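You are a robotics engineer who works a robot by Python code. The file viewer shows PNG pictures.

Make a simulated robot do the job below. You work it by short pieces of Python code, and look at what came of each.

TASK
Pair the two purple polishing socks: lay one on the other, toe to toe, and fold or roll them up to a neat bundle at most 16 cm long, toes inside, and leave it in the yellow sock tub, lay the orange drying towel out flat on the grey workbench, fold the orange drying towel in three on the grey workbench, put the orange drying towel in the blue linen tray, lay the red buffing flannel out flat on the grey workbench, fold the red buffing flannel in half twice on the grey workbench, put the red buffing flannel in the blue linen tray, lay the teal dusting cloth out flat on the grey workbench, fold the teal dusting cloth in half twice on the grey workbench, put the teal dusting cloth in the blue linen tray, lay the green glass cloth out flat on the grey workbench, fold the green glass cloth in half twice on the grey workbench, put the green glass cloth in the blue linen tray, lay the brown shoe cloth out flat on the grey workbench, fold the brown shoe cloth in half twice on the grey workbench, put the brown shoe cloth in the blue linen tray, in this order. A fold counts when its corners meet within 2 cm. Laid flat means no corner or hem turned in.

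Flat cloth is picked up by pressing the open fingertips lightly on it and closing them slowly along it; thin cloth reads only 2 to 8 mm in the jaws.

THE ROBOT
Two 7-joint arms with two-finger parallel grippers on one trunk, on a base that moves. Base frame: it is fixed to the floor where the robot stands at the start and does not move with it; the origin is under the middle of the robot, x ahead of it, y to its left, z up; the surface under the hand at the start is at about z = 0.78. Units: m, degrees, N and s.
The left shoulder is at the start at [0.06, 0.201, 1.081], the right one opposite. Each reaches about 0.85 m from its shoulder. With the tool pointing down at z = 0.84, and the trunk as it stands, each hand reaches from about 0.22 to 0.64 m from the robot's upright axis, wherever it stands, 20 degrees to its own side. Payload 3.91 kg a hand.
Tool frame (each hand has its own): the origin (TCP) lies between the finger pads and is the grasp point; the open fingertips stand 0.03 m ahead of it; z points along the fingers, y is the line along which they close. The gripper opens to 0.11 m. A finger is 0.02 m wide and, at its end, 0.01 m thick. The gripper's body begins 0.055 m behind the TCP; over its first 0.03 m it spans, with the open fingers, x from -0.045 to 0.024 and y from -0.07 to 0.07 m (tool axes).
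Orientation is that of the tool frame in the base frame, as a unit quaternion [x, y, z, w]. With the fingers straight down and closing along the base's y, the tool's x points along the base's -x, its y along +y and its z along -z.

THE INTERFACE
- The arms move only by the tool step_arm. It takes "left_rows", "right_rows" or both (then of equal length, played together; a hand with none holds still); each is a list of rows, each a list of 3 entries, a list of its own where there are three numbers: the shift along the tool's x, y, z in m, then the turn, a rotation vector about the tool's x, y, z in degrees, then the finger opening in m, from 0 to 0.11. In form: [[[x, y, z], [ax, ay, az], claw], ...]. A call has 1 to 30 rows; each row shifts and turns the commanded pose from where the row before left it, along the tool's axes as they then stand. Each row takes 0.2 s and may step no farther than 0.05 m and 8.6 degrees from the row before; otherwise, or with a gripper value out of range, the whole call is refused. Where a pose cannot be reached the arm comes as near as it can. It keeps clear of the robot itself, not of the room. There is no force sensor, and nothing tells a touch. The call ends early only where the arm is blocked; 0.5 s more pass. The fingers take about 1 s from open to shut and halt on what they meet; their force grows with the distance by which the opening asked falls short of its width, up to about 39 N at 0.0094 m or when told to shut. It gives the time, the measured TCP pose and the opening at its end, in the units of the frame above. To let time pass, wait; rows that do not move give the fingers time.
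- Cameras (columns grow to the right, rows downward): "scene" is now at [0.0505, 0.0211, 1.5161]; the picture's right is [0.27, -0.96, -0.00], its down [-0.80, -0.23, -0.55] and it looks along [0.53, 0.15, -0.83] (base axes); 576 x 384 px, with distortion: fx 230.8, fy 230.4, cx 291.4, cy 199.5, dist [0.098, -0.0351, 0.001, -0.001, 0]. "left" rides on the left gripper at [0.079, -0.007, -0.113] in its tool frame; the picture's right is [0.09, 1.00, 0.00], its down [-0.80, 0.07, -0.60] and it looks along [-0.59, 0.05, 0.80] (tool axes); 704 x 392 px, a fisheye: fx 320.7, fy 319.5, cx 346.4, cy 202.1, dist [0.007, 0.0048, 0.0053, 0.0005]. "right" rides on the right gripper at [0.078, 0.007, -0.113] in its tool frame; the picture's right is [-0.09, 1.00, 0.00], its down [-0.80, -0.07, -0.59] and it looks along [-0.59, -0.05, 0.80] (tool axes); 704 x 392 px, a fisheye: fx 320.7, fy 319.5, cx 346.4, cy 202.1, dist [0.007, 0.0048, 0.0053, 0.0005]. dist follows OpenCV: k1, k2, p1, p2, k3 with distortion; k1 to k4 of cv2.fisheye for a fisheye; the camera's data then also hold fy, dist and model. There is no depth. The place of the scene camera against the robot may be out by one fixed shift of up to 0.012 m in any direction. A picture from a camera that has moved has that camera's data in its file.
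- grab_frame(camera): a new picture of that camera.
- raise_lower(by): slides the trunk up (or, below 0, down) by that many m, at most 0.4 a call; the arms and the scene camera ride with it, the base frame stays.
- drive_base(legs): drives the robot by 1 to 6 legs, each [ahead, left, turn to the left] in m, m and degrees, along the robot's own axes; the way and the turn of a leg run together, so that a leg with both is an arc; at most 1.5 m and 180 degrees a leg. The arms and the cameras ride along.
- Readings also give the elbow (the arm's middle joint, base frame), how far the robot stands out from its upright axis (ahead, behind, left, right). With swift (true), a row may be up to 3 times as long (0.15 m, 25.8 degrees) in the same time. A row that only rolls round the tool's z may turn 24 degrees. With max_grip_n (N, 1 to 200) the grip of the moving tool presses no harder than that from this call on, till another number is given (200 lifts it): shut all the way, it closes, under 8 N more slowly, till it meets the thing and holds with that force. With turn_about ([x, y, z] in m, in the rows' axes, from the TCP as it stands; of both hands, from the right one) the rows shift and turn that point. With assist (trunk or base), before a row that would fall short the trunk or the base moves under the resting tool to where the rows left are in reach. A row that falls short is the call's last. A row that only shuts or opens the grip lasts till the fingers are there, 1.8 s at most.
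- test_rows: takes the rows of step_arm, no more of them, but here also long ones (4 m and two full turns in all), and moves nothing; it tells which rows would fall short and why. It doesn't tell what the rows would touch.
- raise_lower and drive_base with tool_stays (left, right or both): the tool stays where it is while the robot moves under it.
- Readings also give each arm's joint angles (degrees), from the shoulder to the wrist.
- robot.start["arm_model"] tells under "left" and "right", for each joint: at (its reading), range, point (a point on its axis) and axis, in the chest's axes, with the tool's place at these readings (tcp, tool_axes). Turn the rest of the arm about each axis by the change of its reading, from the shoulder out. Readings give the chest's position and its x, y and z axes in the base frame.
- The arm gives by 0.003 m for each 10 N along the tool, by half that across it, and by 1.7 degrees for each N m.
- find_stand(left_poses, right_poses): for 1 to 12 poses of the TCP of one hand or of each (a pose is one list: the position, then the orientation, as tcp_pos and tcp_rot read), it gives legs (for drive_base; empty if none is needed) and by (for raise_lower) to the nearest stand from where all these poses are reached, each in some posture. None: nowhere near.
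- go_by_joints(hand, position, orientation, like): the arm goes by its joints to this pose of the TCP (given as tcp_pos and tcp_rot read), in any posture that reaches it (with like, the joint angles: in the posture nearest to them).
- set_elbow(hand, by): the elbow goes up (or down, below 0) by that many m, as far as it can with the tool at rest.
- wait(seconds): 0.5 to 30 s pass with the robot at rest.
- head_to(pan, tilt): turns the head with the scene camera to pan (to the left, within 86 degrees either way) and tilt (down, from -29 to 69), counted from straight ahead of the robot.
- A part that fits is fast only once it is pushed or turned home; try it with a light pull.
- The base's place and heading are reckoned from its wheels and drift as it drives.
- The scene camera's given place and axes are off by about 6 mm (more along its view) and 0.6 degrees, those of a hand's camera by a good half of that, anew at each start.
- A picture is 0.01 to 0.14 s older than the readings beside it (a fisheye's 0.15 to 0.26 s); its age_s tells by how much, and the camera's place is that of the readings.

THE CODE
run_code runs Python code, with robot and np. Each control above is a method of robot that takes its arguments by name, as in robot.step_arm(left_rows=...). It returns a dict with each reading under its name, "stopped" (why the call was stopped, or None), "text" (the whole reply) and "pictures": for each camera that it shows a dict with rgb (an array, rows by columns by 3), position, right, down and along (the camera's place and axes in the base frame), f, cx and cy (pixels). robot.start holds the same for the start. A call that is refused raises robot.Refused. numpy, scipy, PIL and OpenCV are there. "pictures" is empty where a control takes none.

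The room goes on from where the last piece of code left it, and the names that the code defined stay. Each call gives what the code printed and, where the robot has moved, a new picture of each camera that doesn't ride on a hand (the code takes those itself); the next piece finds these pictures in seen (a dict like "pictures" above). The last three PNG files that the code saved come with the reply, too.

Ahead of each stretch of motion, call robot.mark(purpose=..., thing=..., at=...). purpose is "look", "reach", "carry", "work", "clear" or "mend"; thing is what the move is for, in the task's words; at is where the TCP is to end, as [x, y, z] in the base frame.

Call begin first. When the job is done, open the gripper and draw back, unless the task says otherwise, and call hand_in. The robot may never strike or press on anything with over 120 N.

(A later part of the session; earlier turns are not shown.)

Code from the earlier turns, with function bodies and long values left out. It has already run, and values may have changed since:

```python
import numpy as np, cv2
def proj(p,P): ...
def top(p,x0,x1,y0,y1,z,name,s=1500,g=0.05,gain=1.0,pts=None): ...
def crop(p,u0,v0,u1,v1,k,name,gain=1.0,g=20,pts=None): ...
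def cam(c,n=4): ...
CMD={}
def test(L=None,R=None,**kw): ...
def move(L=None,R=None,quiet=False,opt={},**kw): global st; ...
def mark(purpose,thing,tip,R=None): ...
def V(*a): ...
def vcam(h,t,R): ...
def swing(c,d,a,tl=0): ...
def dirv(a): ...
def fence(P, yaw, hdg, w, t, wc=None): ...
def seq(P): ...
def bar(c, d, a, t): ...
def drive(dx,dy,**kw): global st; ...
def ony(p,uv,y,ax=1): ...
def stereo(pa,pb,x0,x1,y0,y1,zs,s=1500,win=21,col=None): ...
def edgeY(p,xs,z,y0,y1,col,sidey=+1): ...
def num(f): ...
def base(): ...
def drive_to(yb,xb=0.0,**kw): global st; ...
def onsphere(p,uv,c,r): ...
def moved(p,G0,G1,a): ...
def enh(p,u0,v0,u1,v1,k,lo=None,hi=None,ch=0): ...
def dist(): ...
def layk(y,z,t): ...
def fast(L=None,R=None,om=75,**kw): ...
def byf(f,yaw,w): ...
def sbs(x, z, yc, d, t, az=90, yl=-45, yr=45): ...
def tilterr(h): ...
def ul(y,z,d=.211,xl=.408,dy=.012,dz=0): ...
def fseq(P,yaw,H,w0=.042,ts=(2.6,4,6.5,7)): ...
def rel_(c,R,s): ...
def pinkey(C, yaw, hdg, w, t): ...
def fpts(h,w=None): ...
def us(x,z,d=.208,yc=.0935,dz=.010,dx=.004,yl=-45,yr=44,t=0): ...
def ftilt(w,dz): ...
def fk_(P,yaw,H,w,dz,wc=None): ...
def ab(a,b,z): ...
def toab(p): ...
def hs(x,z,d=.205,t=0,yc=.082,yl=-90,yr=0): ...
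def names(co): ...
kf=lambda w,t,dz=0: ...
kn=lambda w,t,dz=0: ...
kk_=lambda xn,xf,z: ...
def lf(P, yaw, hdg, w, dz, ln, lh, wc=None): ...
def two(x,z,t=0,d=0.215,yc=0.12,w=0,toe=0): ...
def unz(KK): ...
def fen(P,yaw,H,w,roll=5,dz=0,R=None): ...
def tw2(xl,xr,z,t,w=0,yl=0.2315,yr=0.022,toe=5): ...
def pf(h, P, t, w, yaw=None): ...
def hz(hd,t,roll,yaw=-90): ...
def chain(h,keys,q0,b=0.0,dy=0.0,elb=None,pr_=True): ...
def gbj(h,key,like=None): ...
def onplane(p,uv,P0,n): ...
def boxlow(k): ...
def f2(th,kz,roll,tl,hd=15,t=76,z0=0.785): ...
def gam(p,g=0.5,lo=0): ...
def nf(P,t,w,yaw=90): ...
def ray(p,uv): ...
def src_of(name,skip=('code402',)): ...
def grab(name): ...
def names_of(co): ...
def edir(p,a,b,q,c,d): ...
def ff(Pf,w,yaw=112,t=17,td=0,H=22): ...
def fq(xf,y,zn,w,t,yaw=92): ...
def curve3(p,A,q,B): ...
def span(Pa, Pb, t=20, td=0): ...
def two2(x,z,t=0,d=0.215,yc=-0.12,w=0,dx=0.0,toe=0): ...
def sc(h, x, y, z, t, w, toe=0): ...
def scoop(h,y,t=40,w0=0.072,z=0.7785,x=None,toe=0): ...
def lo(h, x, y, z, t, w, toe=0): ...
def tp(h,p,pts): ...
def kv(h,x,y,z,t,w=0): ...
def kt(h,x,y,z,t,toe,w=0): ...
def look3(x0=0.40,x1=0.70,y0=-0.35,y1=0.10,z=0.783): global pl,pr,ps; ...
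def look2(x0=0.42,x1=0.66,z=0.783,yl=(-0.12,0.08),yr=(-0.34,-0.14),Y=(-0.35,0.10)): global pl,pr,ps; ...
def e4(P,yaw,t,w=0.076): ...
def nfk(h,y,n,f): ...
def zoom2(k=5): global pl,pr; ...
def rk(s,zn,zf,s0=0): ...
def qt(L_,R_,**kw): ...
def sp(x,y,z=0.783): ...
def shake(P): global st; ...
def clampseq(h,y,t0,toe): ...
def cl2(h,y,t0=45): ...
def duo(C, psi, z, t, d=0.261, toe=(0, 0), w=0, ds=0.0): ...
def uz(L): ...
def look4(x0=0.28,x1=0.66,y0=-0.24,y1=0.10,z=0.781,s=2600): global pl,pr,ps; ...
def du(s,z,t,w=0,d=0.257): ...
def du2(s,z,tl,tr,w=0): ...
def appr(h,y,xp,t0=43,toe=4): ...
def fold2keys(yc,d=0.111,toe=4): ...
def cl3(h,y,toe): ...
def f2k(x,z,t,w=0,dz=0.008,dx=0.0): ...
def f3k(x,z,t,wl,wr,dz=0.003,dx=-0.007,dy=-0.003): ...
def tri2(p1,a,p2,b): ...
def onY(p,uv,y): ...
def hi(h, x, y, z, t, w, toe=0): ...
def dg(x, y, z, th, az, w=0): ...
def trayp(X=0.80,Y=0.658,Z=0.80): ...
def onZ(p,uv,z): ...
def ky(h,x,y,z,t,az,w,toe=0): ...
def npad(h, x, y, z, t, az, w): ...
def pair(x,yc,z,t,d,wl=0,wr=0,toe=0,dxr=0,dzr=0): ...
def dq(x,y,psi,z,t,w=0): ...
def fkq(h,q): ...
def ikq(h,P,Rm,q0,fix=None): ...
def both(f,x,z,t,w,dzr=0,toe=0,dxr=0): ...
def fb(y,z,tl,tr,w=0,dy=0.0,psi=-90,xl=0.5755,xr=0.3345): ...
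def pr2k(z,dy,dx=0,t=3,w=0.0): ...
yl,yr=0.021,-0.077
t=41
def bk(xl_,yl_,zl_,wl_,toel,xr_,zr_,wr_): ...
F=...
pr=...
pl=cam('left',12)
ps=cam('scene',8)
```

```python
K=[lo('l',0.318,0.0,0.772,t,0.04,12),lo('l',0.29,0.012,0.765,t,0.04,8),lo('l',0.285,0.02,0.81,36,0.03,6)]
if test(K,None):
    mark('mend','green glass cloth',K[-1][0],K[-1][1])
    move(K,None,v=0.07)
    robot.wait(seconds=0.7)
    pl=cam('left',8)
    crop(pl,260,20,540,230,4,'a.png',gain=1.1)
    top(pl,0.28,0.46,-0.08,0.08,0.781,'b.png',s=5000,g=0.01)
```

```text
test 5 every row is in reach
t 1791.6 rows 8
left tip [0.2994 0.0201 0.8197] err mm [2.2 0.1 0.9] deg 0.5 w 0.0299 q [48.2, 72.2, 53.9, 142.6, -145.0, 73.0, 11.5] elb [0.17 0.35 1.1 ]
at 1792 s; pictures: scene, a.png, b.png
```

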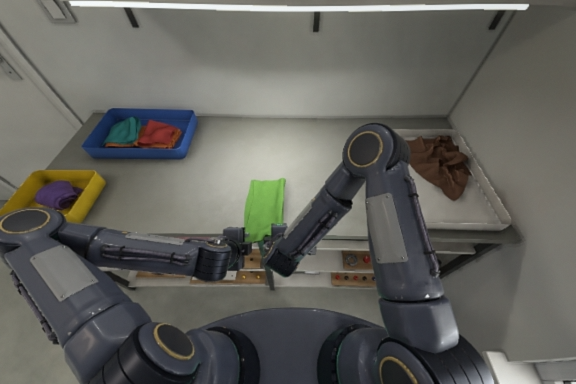

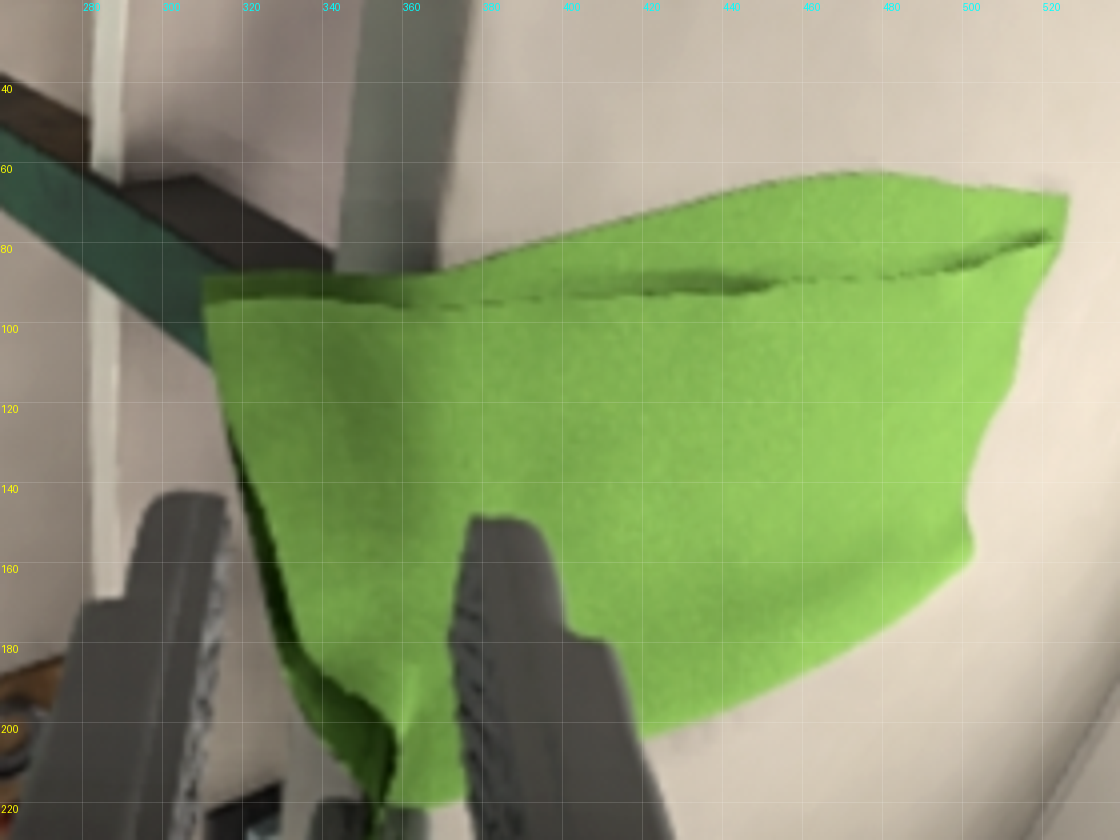

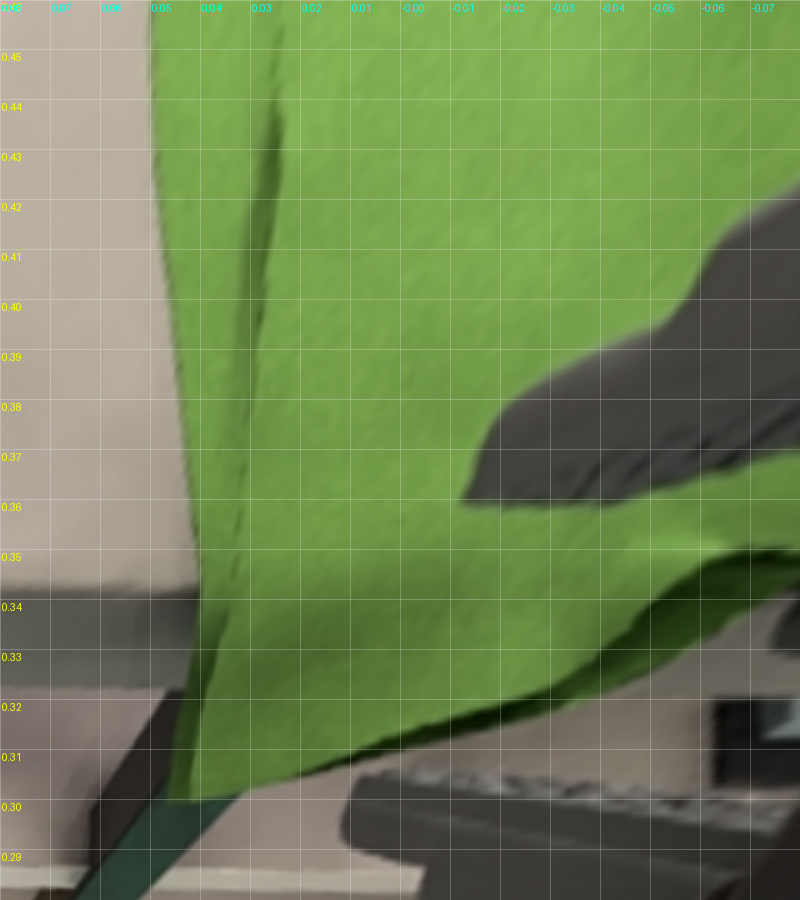

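```python
K=[lo('l',0.283,yl,0.765,t,0.07,6),lo('l',0.300,yl,0.738,t,0.092,6),lo('l',0.328,yl,0.738,t,0.092,6)]
E=[lo('l',0.3265,yl,0.757,t,0.07,6),lo('l',0.329,yl,0.773,t,0.048,6),lo('l',0.334,yl,0.787,t,0.028,6)]
if test(K+E,None):
    mark('reach','green glass cloth',E[-1][0],E[-1][1])
    move(K,None,v=0.09,quiet=True); move(E,None,v=0.04)
    pl=cam('left',8)
    crop(pl,240,50,500,250,4,'a.png',gain=1.1)
```

```text
test 8 every row is in reach
t 1795.7 rows 6
left tip [0.3477 0.0213 0.7952] err mm [ 3.2  0.3 -1. ] deg 0.2 w 0.0279 q [48.2, 76.1, 49.6, 134.4, -154.5, 68.8, 10.3] elb [0.18 0.34 1.07]
at 1796 s; pictures: scene, a.png
```

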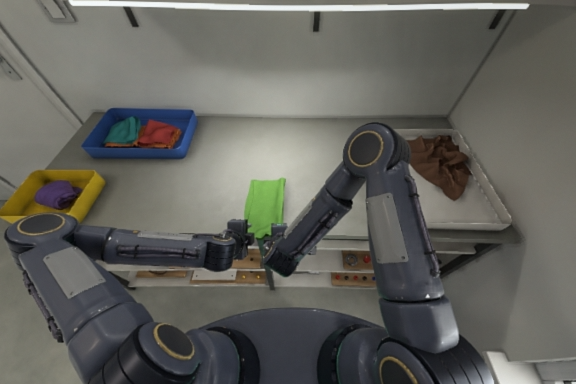

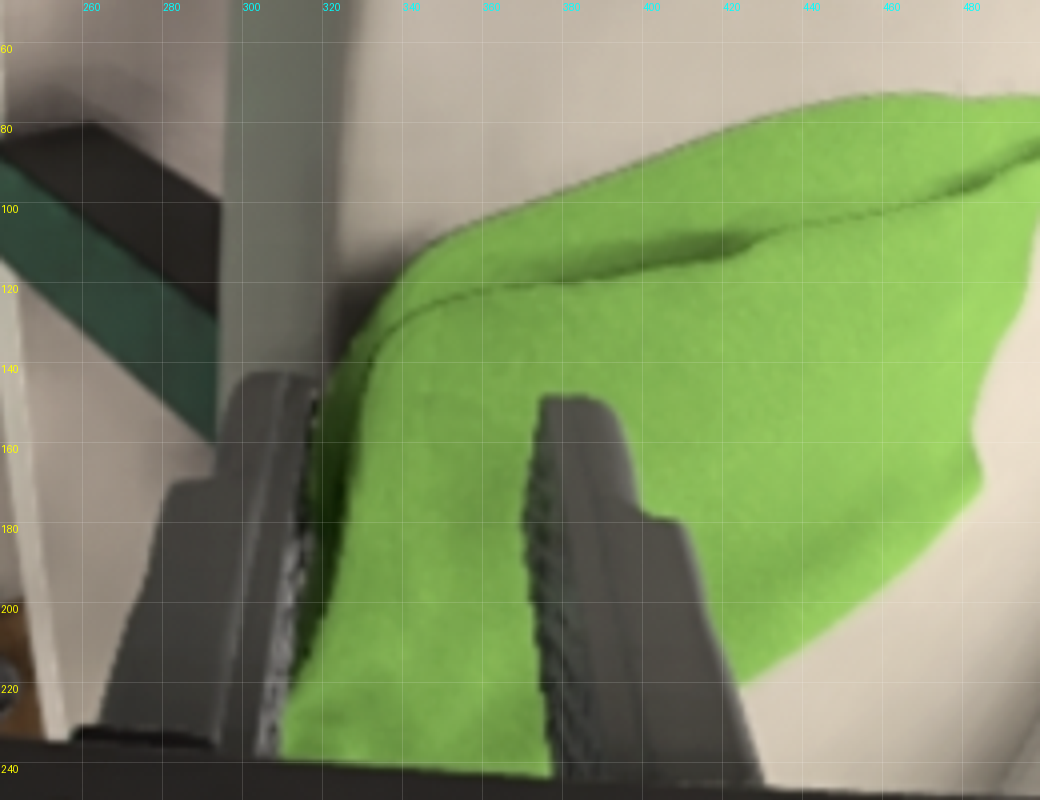

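```python
F=[lo('l',0.334,yl,0.790,t,0.010,6),lo('l',0.3345,yl,0.792,t,0.0,6)]
move(F,None,v=0.02)
def nk(xl_,zl_,tl,xr_,zr_,tr,wl=0,wr=0,dy=0.0): return [kt('l',xl_,yl+dy,zl_,tl,6,wl),kt('r',xr_,yr+dy,zr_,tr,6,wr)]
U1=[nk(0.362,0.824,30,0.363,0.826,30),nk(0.398,0.860,15,0.402,0.865,15),nk(0.440,0.890,0,0.450,0.899,0)]
for tl,tr in ((-15,-8),(-12,-3),(-8,0)):
    U2=[nk(0.485,0.856,tl*0.7,0.50,0.862,tr*0.7),nk(0.522,0.82,tl,0.545,0.822,tr),nk(0.546,0.802,tl,0.571,0.803,tr)]
    U3=[nk(0.57,0.80,tl*0.6,0.588,0.80,tr*0.4,0.014,0.016),nk(0.597,0.80,0,0.605,0.80,2,0.016,0.018)]
    print(tl,tr,qt(*uz(U1+U2+U3)))
```

```text
t 1797.4 rows 5
left tip [0.3362 0.023  0.7918] err mm [ 1.7  2.  -0.2] deg 0.5 w 0.0023 q [49.0, 76.8, 48.6, 135.9, -156.2, 69.7, 11.3] elb [0.17 0.34 1.07]
-15 -8 (False, 'test 14 right hand would fall short: row 11 (row 11: joint 4 at its end (1 is at the shoulder); short by 0.022 m and 0.0 degrees; no clear posture reaches the last pose from here; it does with the base 0.1 m ahead and 0.0 to the left; it does with the tool tur')
-12 -3 (False, 'test 14 right hand would fall short: row 12, 13 (row 12: joint 4 at its end (1 is at the shoulder); short by 0.009 m and 0.0 degrees; no clear posture reaches the last pose from here; it does with the base 0.1 m ahead and 0.0 to the left; it does with the tool')
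-8 0 (False, 'test 14 right hand would fall short: row 13 (row 13: joint 4 at its end (1 is at the shoulder); short by 0.012 m and 0.0 degrees; no clear posture reaches the last pose from here; it does with the base 0.1 m ahead and 0.0 to the left; it does with the tool tur')
at 1797 s; pictures: scene
```

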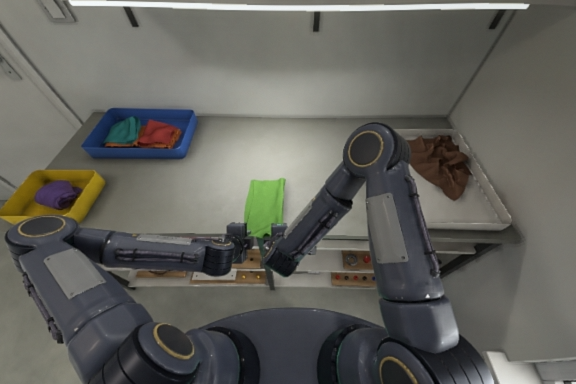

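```python
U1=[nk(0.322,0.825,34,0.322,0.828,34),nk(0.318,0.866,24,0.320,0.873,24),nk(0.355,0.884,10,0.36,0.892,10)]
if test(*uz(U1)):
    a,b=uz(U1); mark('work','green glass cloth',a[-1][0],a[-1][1])
    move(a,b,v=0.07,om=25)
    robot.wait(seconds=0.5)
    look4(0.32,0.58,-0.14,0.10,z=0.782,s=3200)
```

```text
test 6 every row is in reach
t 1800.1 rows 11
left tip [0.3577 0.0218 0.8838] err mm [ 2.7  0.8 -0.2] deg 0.2 w 0.0022 q [39.9, 58.0, 67.6, 114.4, -82.7, 67.5, -24.7] elb [0.18 0.32 1.19]
right tip [ 0.3592 -0.077   0.8918] err mm [-0.8 -0.  -0.2] deg 0.2 w 0.0023 q [-2.6, 55.2, 40.8, 101.7, -68.4, 54.8, -9.1] elb [ 0.25 -0.37  1.27]
at 1801 s; pictures: scene, a.png, b.png, c.png
```

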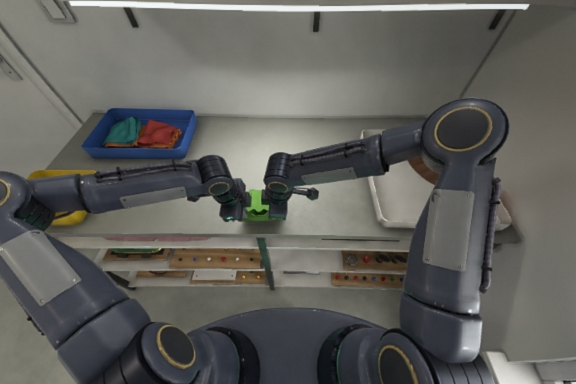

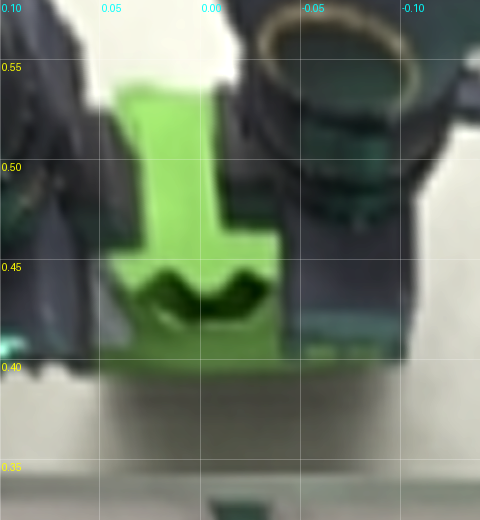

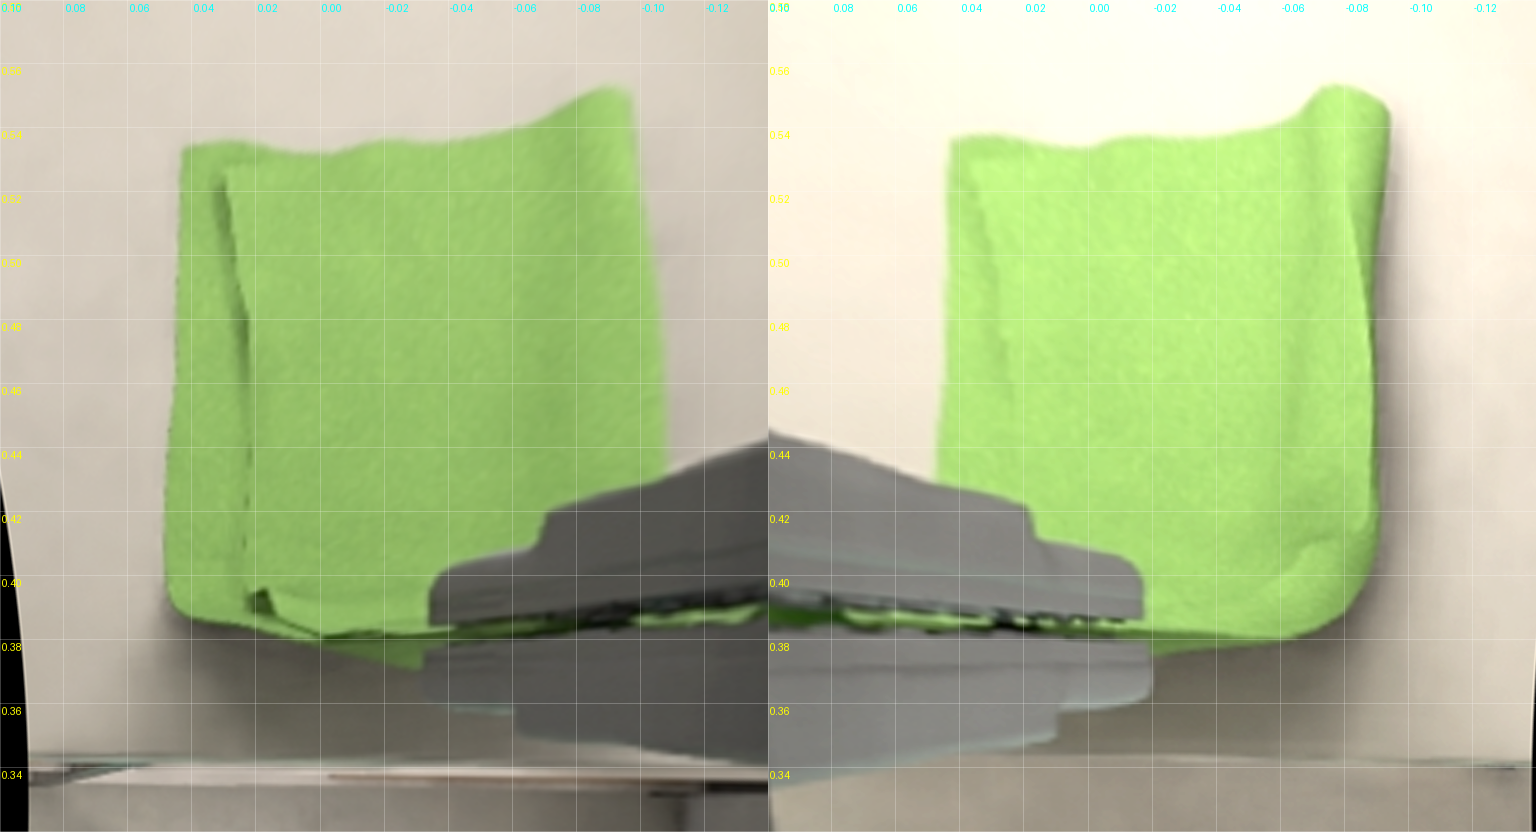

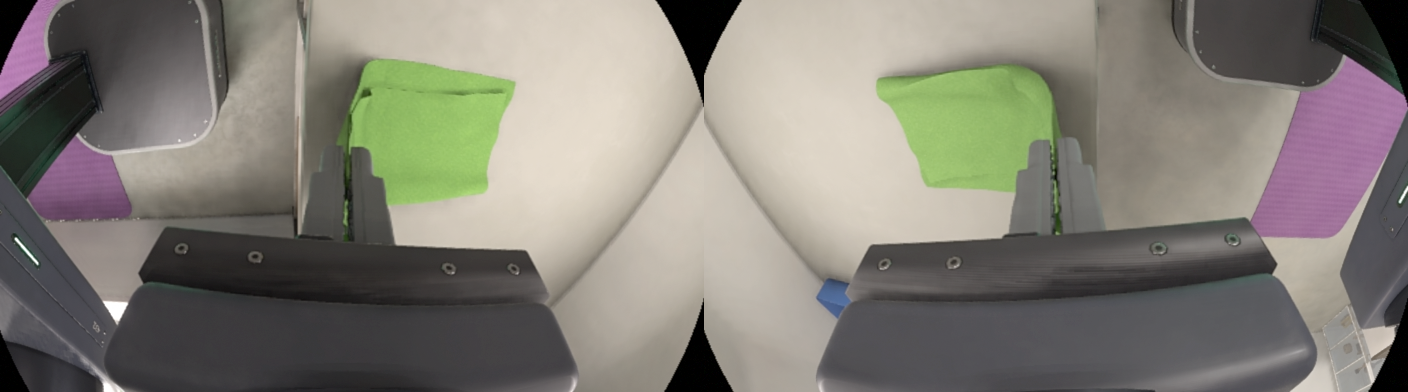

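```python
yr=-0.081
U2=[nk(0.39,0.888,0,0.398,0.898,0),nk(0.433,0.856,-12,0.446,0.863,-10),nk(0.470,0.821,-20,0.489,0.825,-16),nk(0.492,0.804,-22,0.514,0.806,-18)]
U3=[nk(0.495,0.804,-22,0.516,0.806,-18,0.016,0.018),nk(0.52,0.803,-20,0.535,0.805,-14,0.018,0.02),nk(0.545,0.803,-14,0.555,0.805,-10,0.02,0.022)]
if test(*uz(U2+U3)):
    a,b=uz(U2); mark('work','green glass cloth',a[-1][0],a[-1][1])
    move(a,b,v=0.06,om=20)
    robot.wait(seconds=0.5)
    look4(0.34,0.58,-0.14,0.10,z=0.782,s=3200)
```

```text
test 10 right hand would fall short: row 8, 10 (row 8: joint 4 at its end (1 is at the shoulder); short by 0.013 m and 2.0 degrees; no clear posture reaches the last pose from here; it does with the base 0.1 m ahead and 0.0 to the left; it does with the tool turned by [4.0, -30.0, -3.0] degrees about the base axes; with assist the robot looks for a place from which the rows are in reach)
at 1801 s; pictures: scene
```

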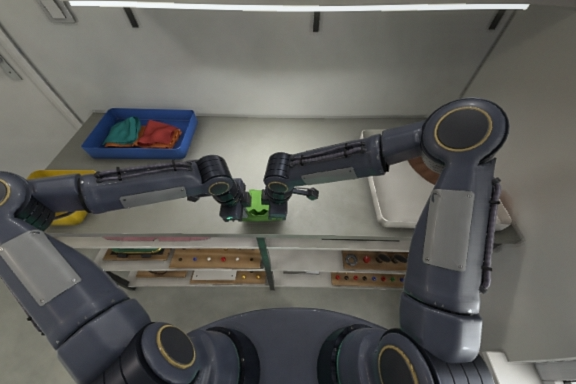

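```python
look4()
U2=[nk(.39,.888,0,.398,.898,0),nk(.433,.856,-12,.446,.863,-6),nk(.470,.821,-20,.489,.825,-9),nk(.492,.804,-22,.514,.806,-9)]
U3=[nk(.495,.804,-22,.516,.806,-9,.016,.018),nk(.52,.803,-20,.535,.805,-5,.018,.02),nk(.545,.803,-14,.555,.805,0,.02,.022)]
print(qt(*uz(U2)))
print(qt(*uz(U2+U3)))
print(CMD)
```

```text
(True, 'test 7 every row is in reach\n')
(True, 'test 10 every row is in reach\n')
{'left': (array([0.355, 0.021, 0.884]), Rotation.from_matrix(array([[ 0.0182,  0.9848,  0.1727],
                            [ 0.9945,  0.    , -0.1045],
                            [-0.1029,  0.1736, -0.9794]])), 0.0), 'right': (array([ 0.36 , -0.077,  0.892]), Rotation.from_matrix(array([[ 0.0182, -0.9848,  0.1727],
                            [-0.9945,  0.    ,  0.1045],
                            [-0.1029, -0.1736, -0.9794]])), 0.0)}
at 1801 s; pictures: scene, a.png, b.png, c.png
```

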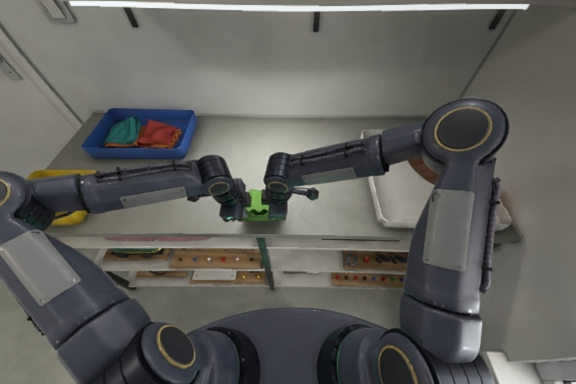

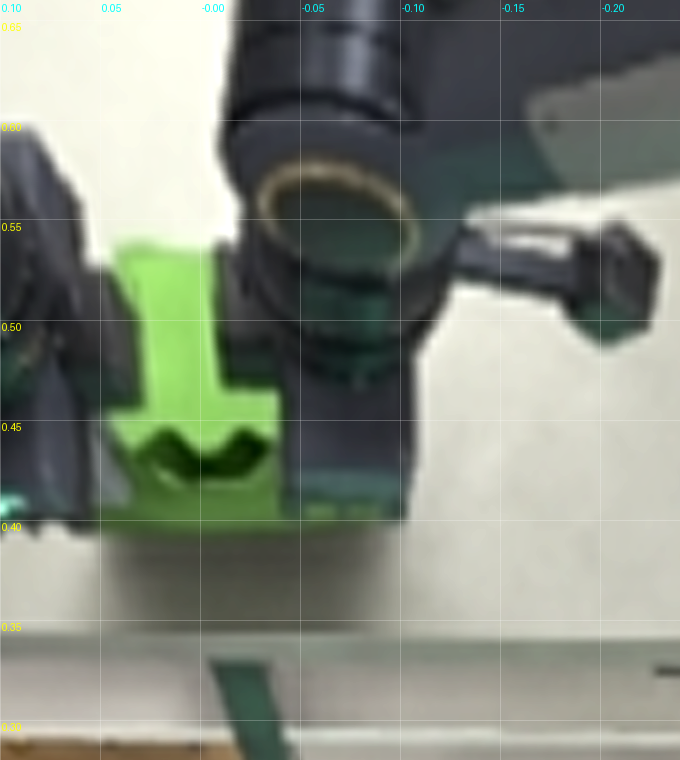

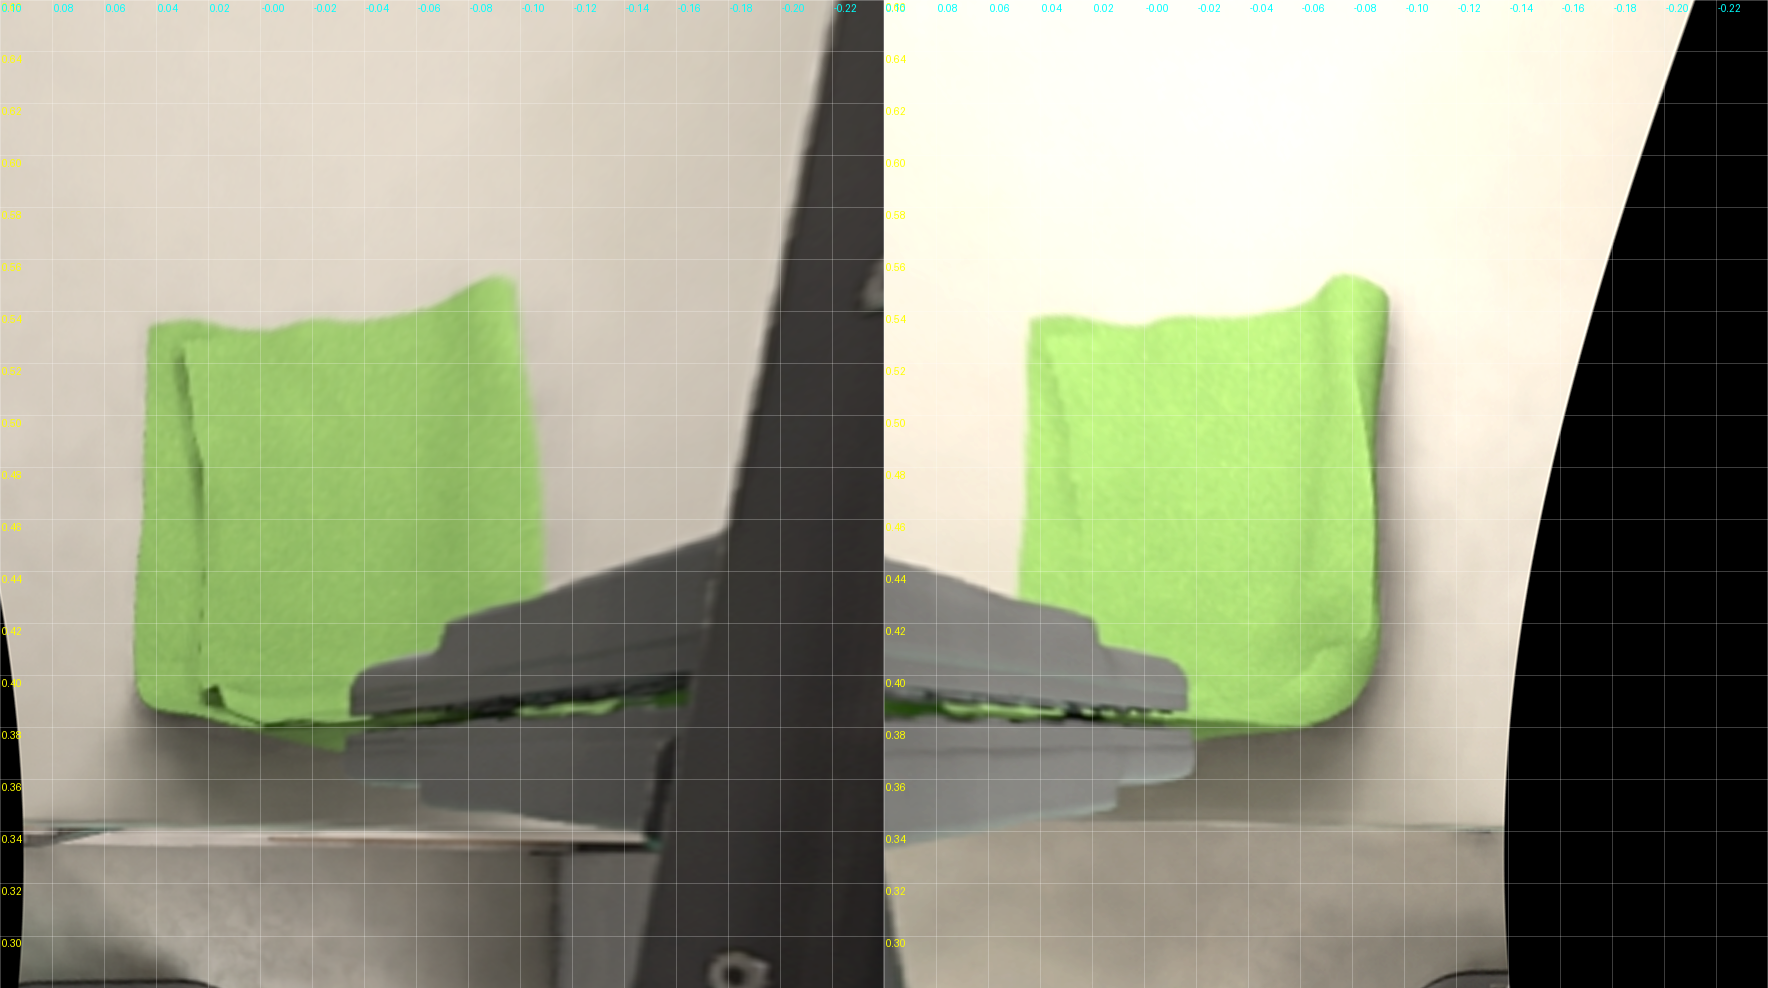

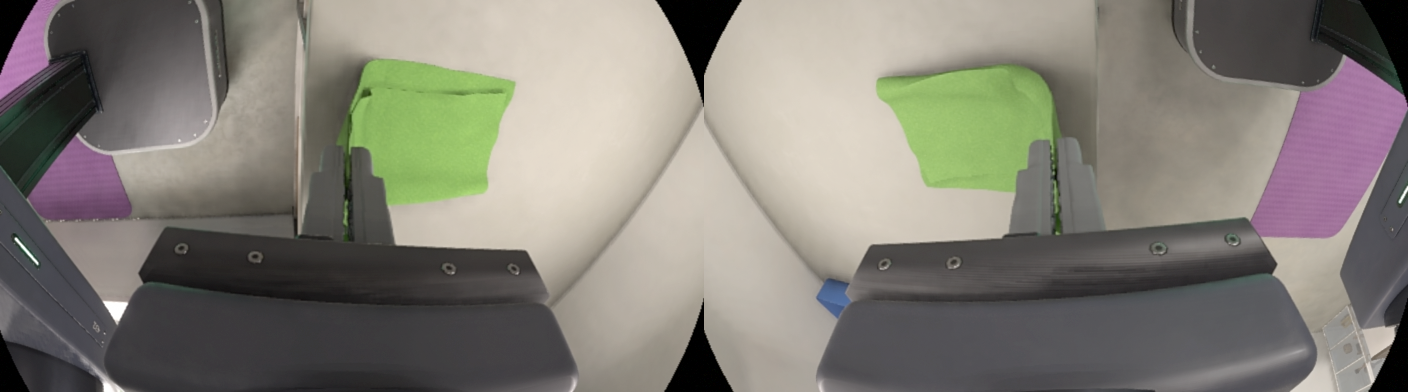

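```python
mark('work','green glass cloth',U2[-1][0][0],U2[-1][0][1])
move(*uz(U2),v=0.16)
robot.wait(seconds=0.5)
look4(0.33,0.62,-0.16,0.11,z=0.781,s=3000)
```

```text
t 1802.7 rows 8
left tip [0.4947 0.02   0.804 ] err mm [ 2.7 -1.  -0. ] deg 0.3 w 0.0022 q [12.1, 86.9, 56.9, 36.0, -65.8, 99.3, -67.2] elb [0.3  0.16 1.07]
right tip [ 0.5141 -0.0818  0.8041] err mm [ 0.1 -0.8 -1.9] deg 0.3 w 0.0023 q [-5.1, 86.1, 40.5, 38.6, -52.6, 80.0, -53.4] elb [ 0.31 -0.3   1.11]
at 1803 s; pictures: scene, a.png, b.png, c.png
```

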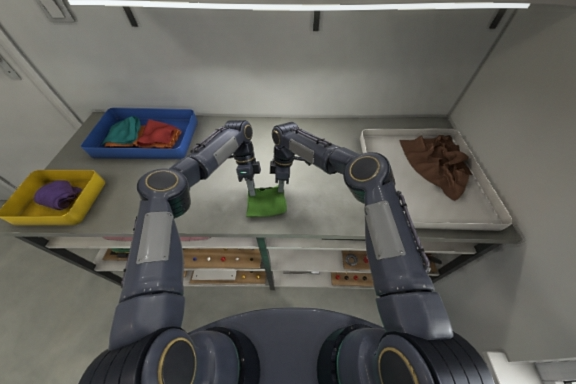

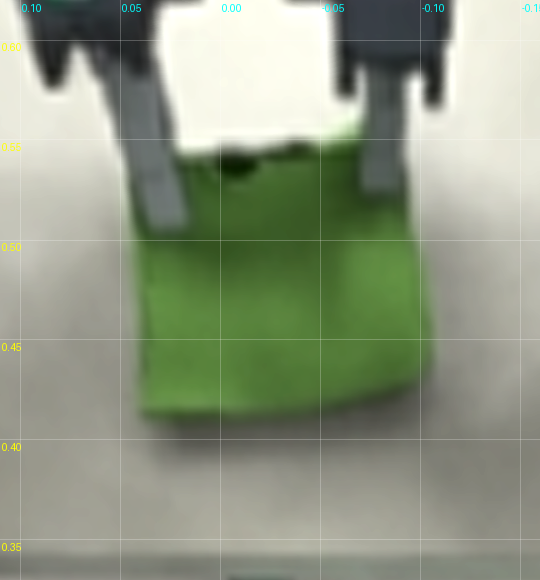

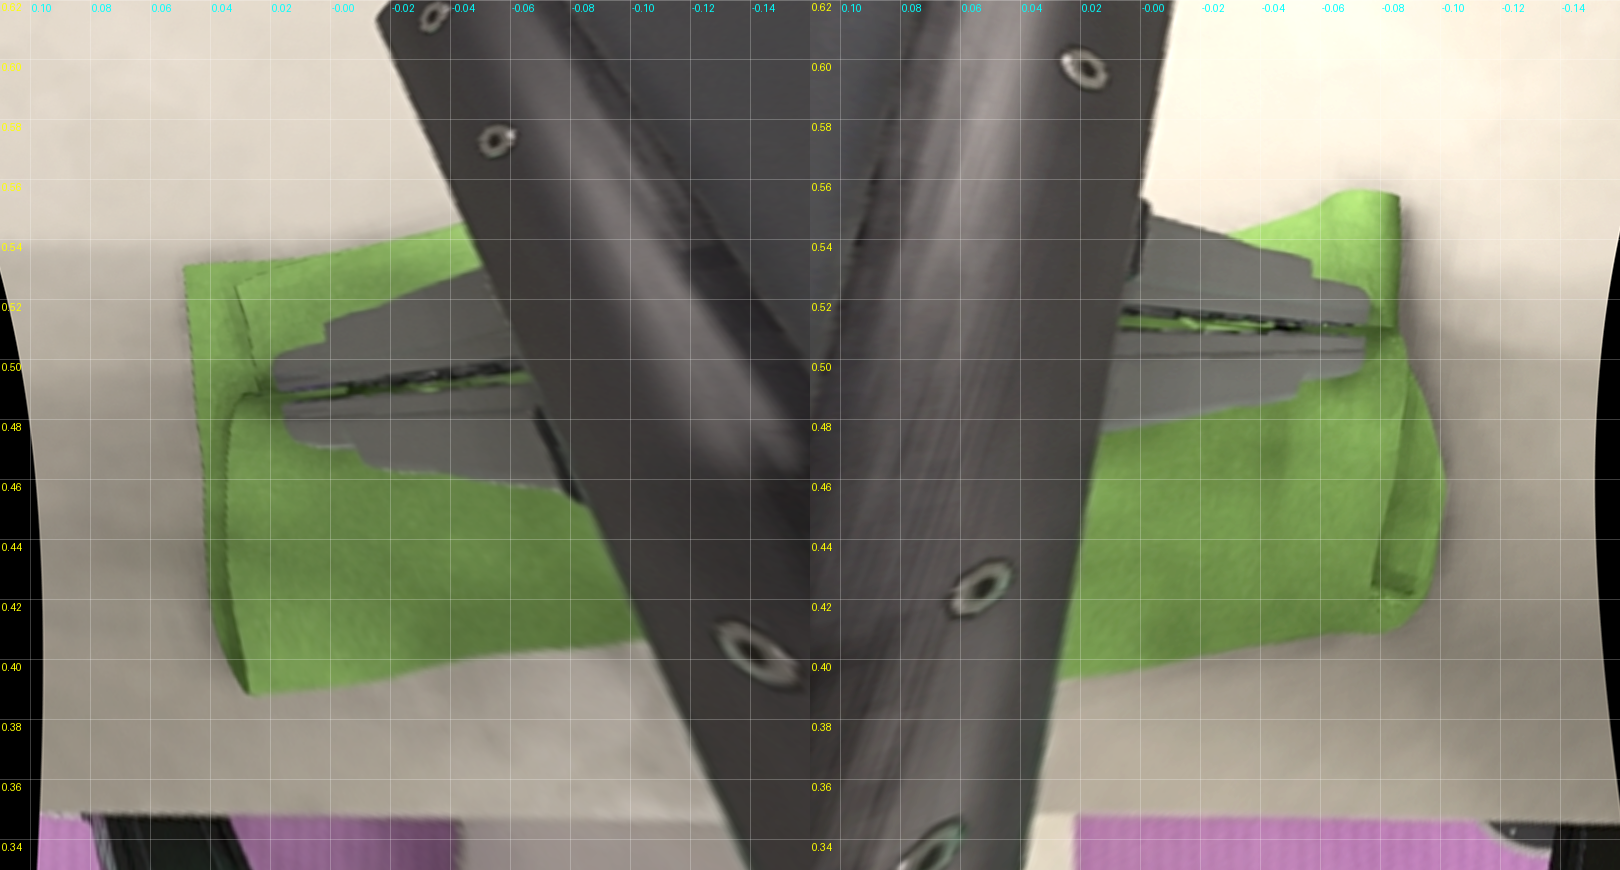

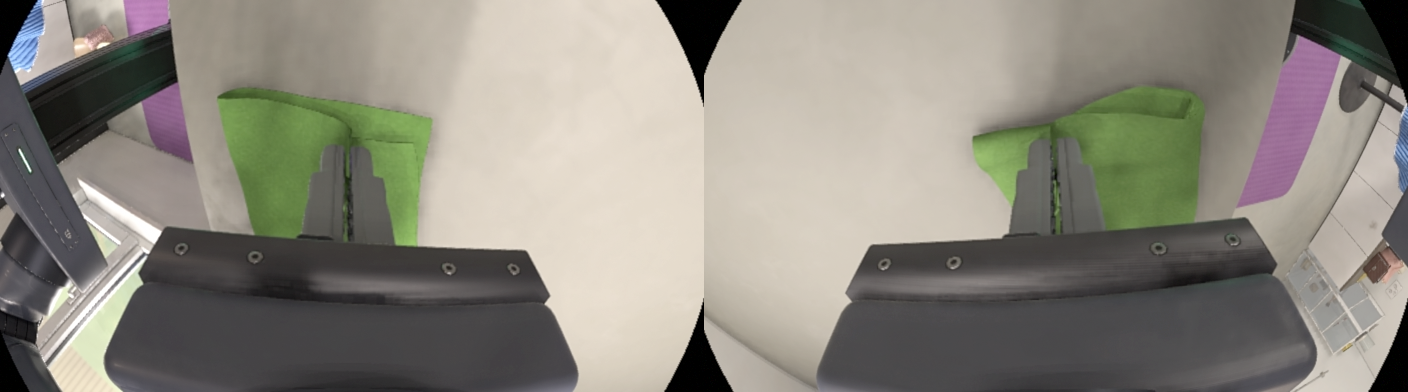

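```python
U3=[nk(.495,.804,-22,.516,.806,-9,.016,.018),nk(.52,.803,-20,.535,.805,-5,.018,.02),nk(.545,.803,-14,.558,.805,0,.02,.022),nk(.552,.83,-6,.565,.835,4,.02,.022)]
print(qt(*uz(U3)))
mark('clear','green glass cloth',U3[-1][0][0],U3[-1][0][1])
move(*uz(U3[:1]),quiet=True)
move(*uz(U3[1:]),v=0.07)
robot.wait(seconds=0.5)
look4(0.33,0.62,-0.16,0.11,z=0.785,s=3000)
```

```text
(True, 'test 6 every row is in reach\n')
t 1807.1 rows 7
left tip [0.5545 0.0194 0.8308] err mm [ 2.5 -1.6  0.8] deg 0.3 w 0.0206 q [11.8, 81.7, 56.7, 39.5, -69.3, 87.5, -67.1] elb [0.29 0.17 1.09]
right tip [ 0.5644 -0.0825  0.8355] err mm [-0.6 -1.5  0.5] deg 0.3 w 0.0219 q [-6.1, 82.5, 40.3, 39.5, -58.5, 72.4, -52.2] elb [ 0.31 -0.3   1.13]
at 1808 s; pictures: scene, a.png, b.png, c.png
```

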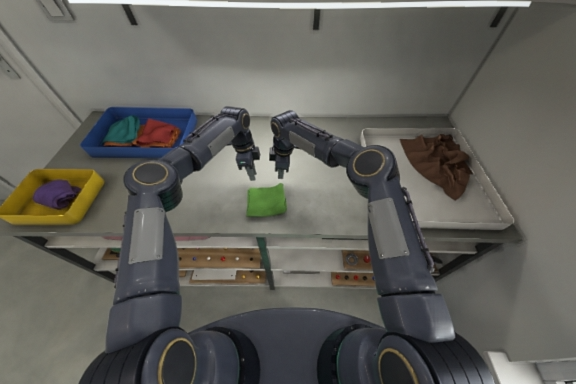

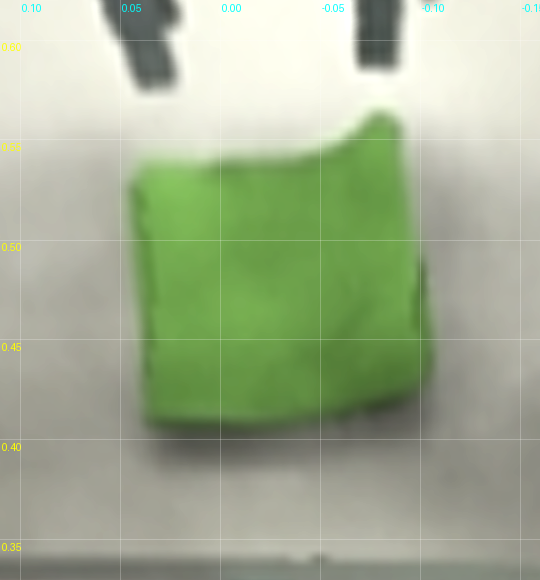

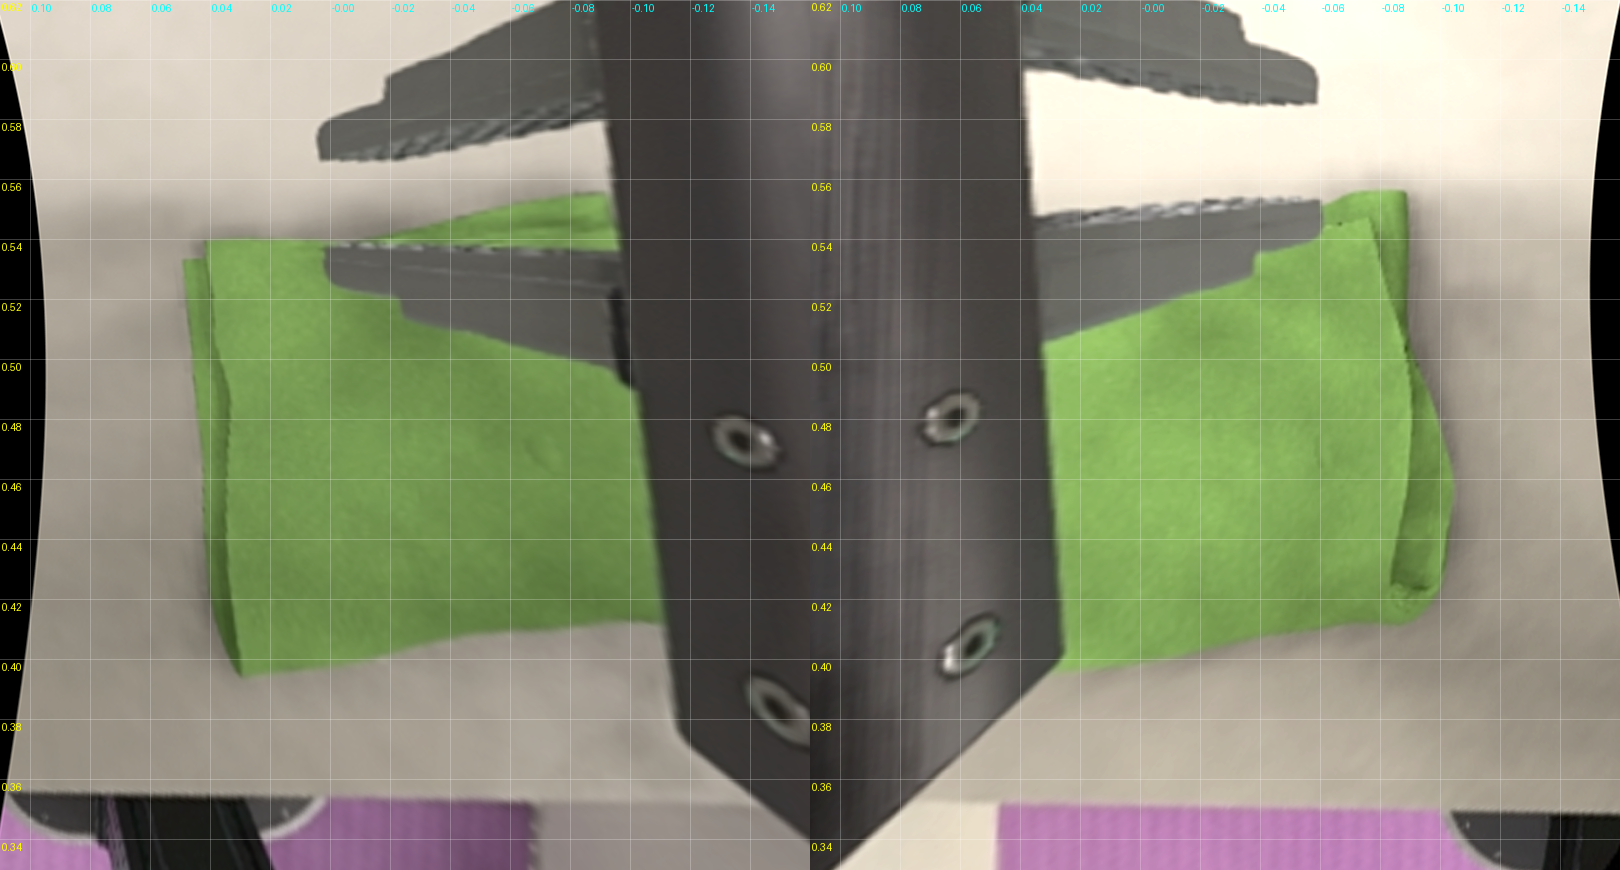

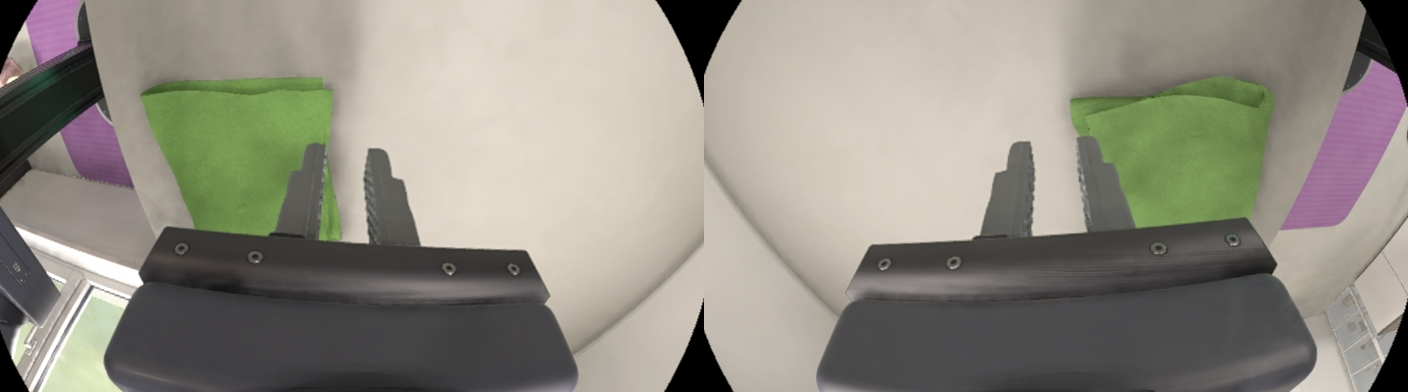

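```python
crop(pl,280,55,380,135,10,'a.png',gain=1.3)
crop(ps,236,176,296,226,16,'b.png',gain=1.3)
crop(pr,340,60,590,240,5,'c.png',gain=1.3)
print(pl['position'],pr['position'],ps['position'])
```

```text
[0.562  0.117  0.9665] [ 0.5517 -0.1729  0.9705] [-0.0225 -0.127   1.4943]
at 1808 s; pictures: a.png, b.png, c.png
```

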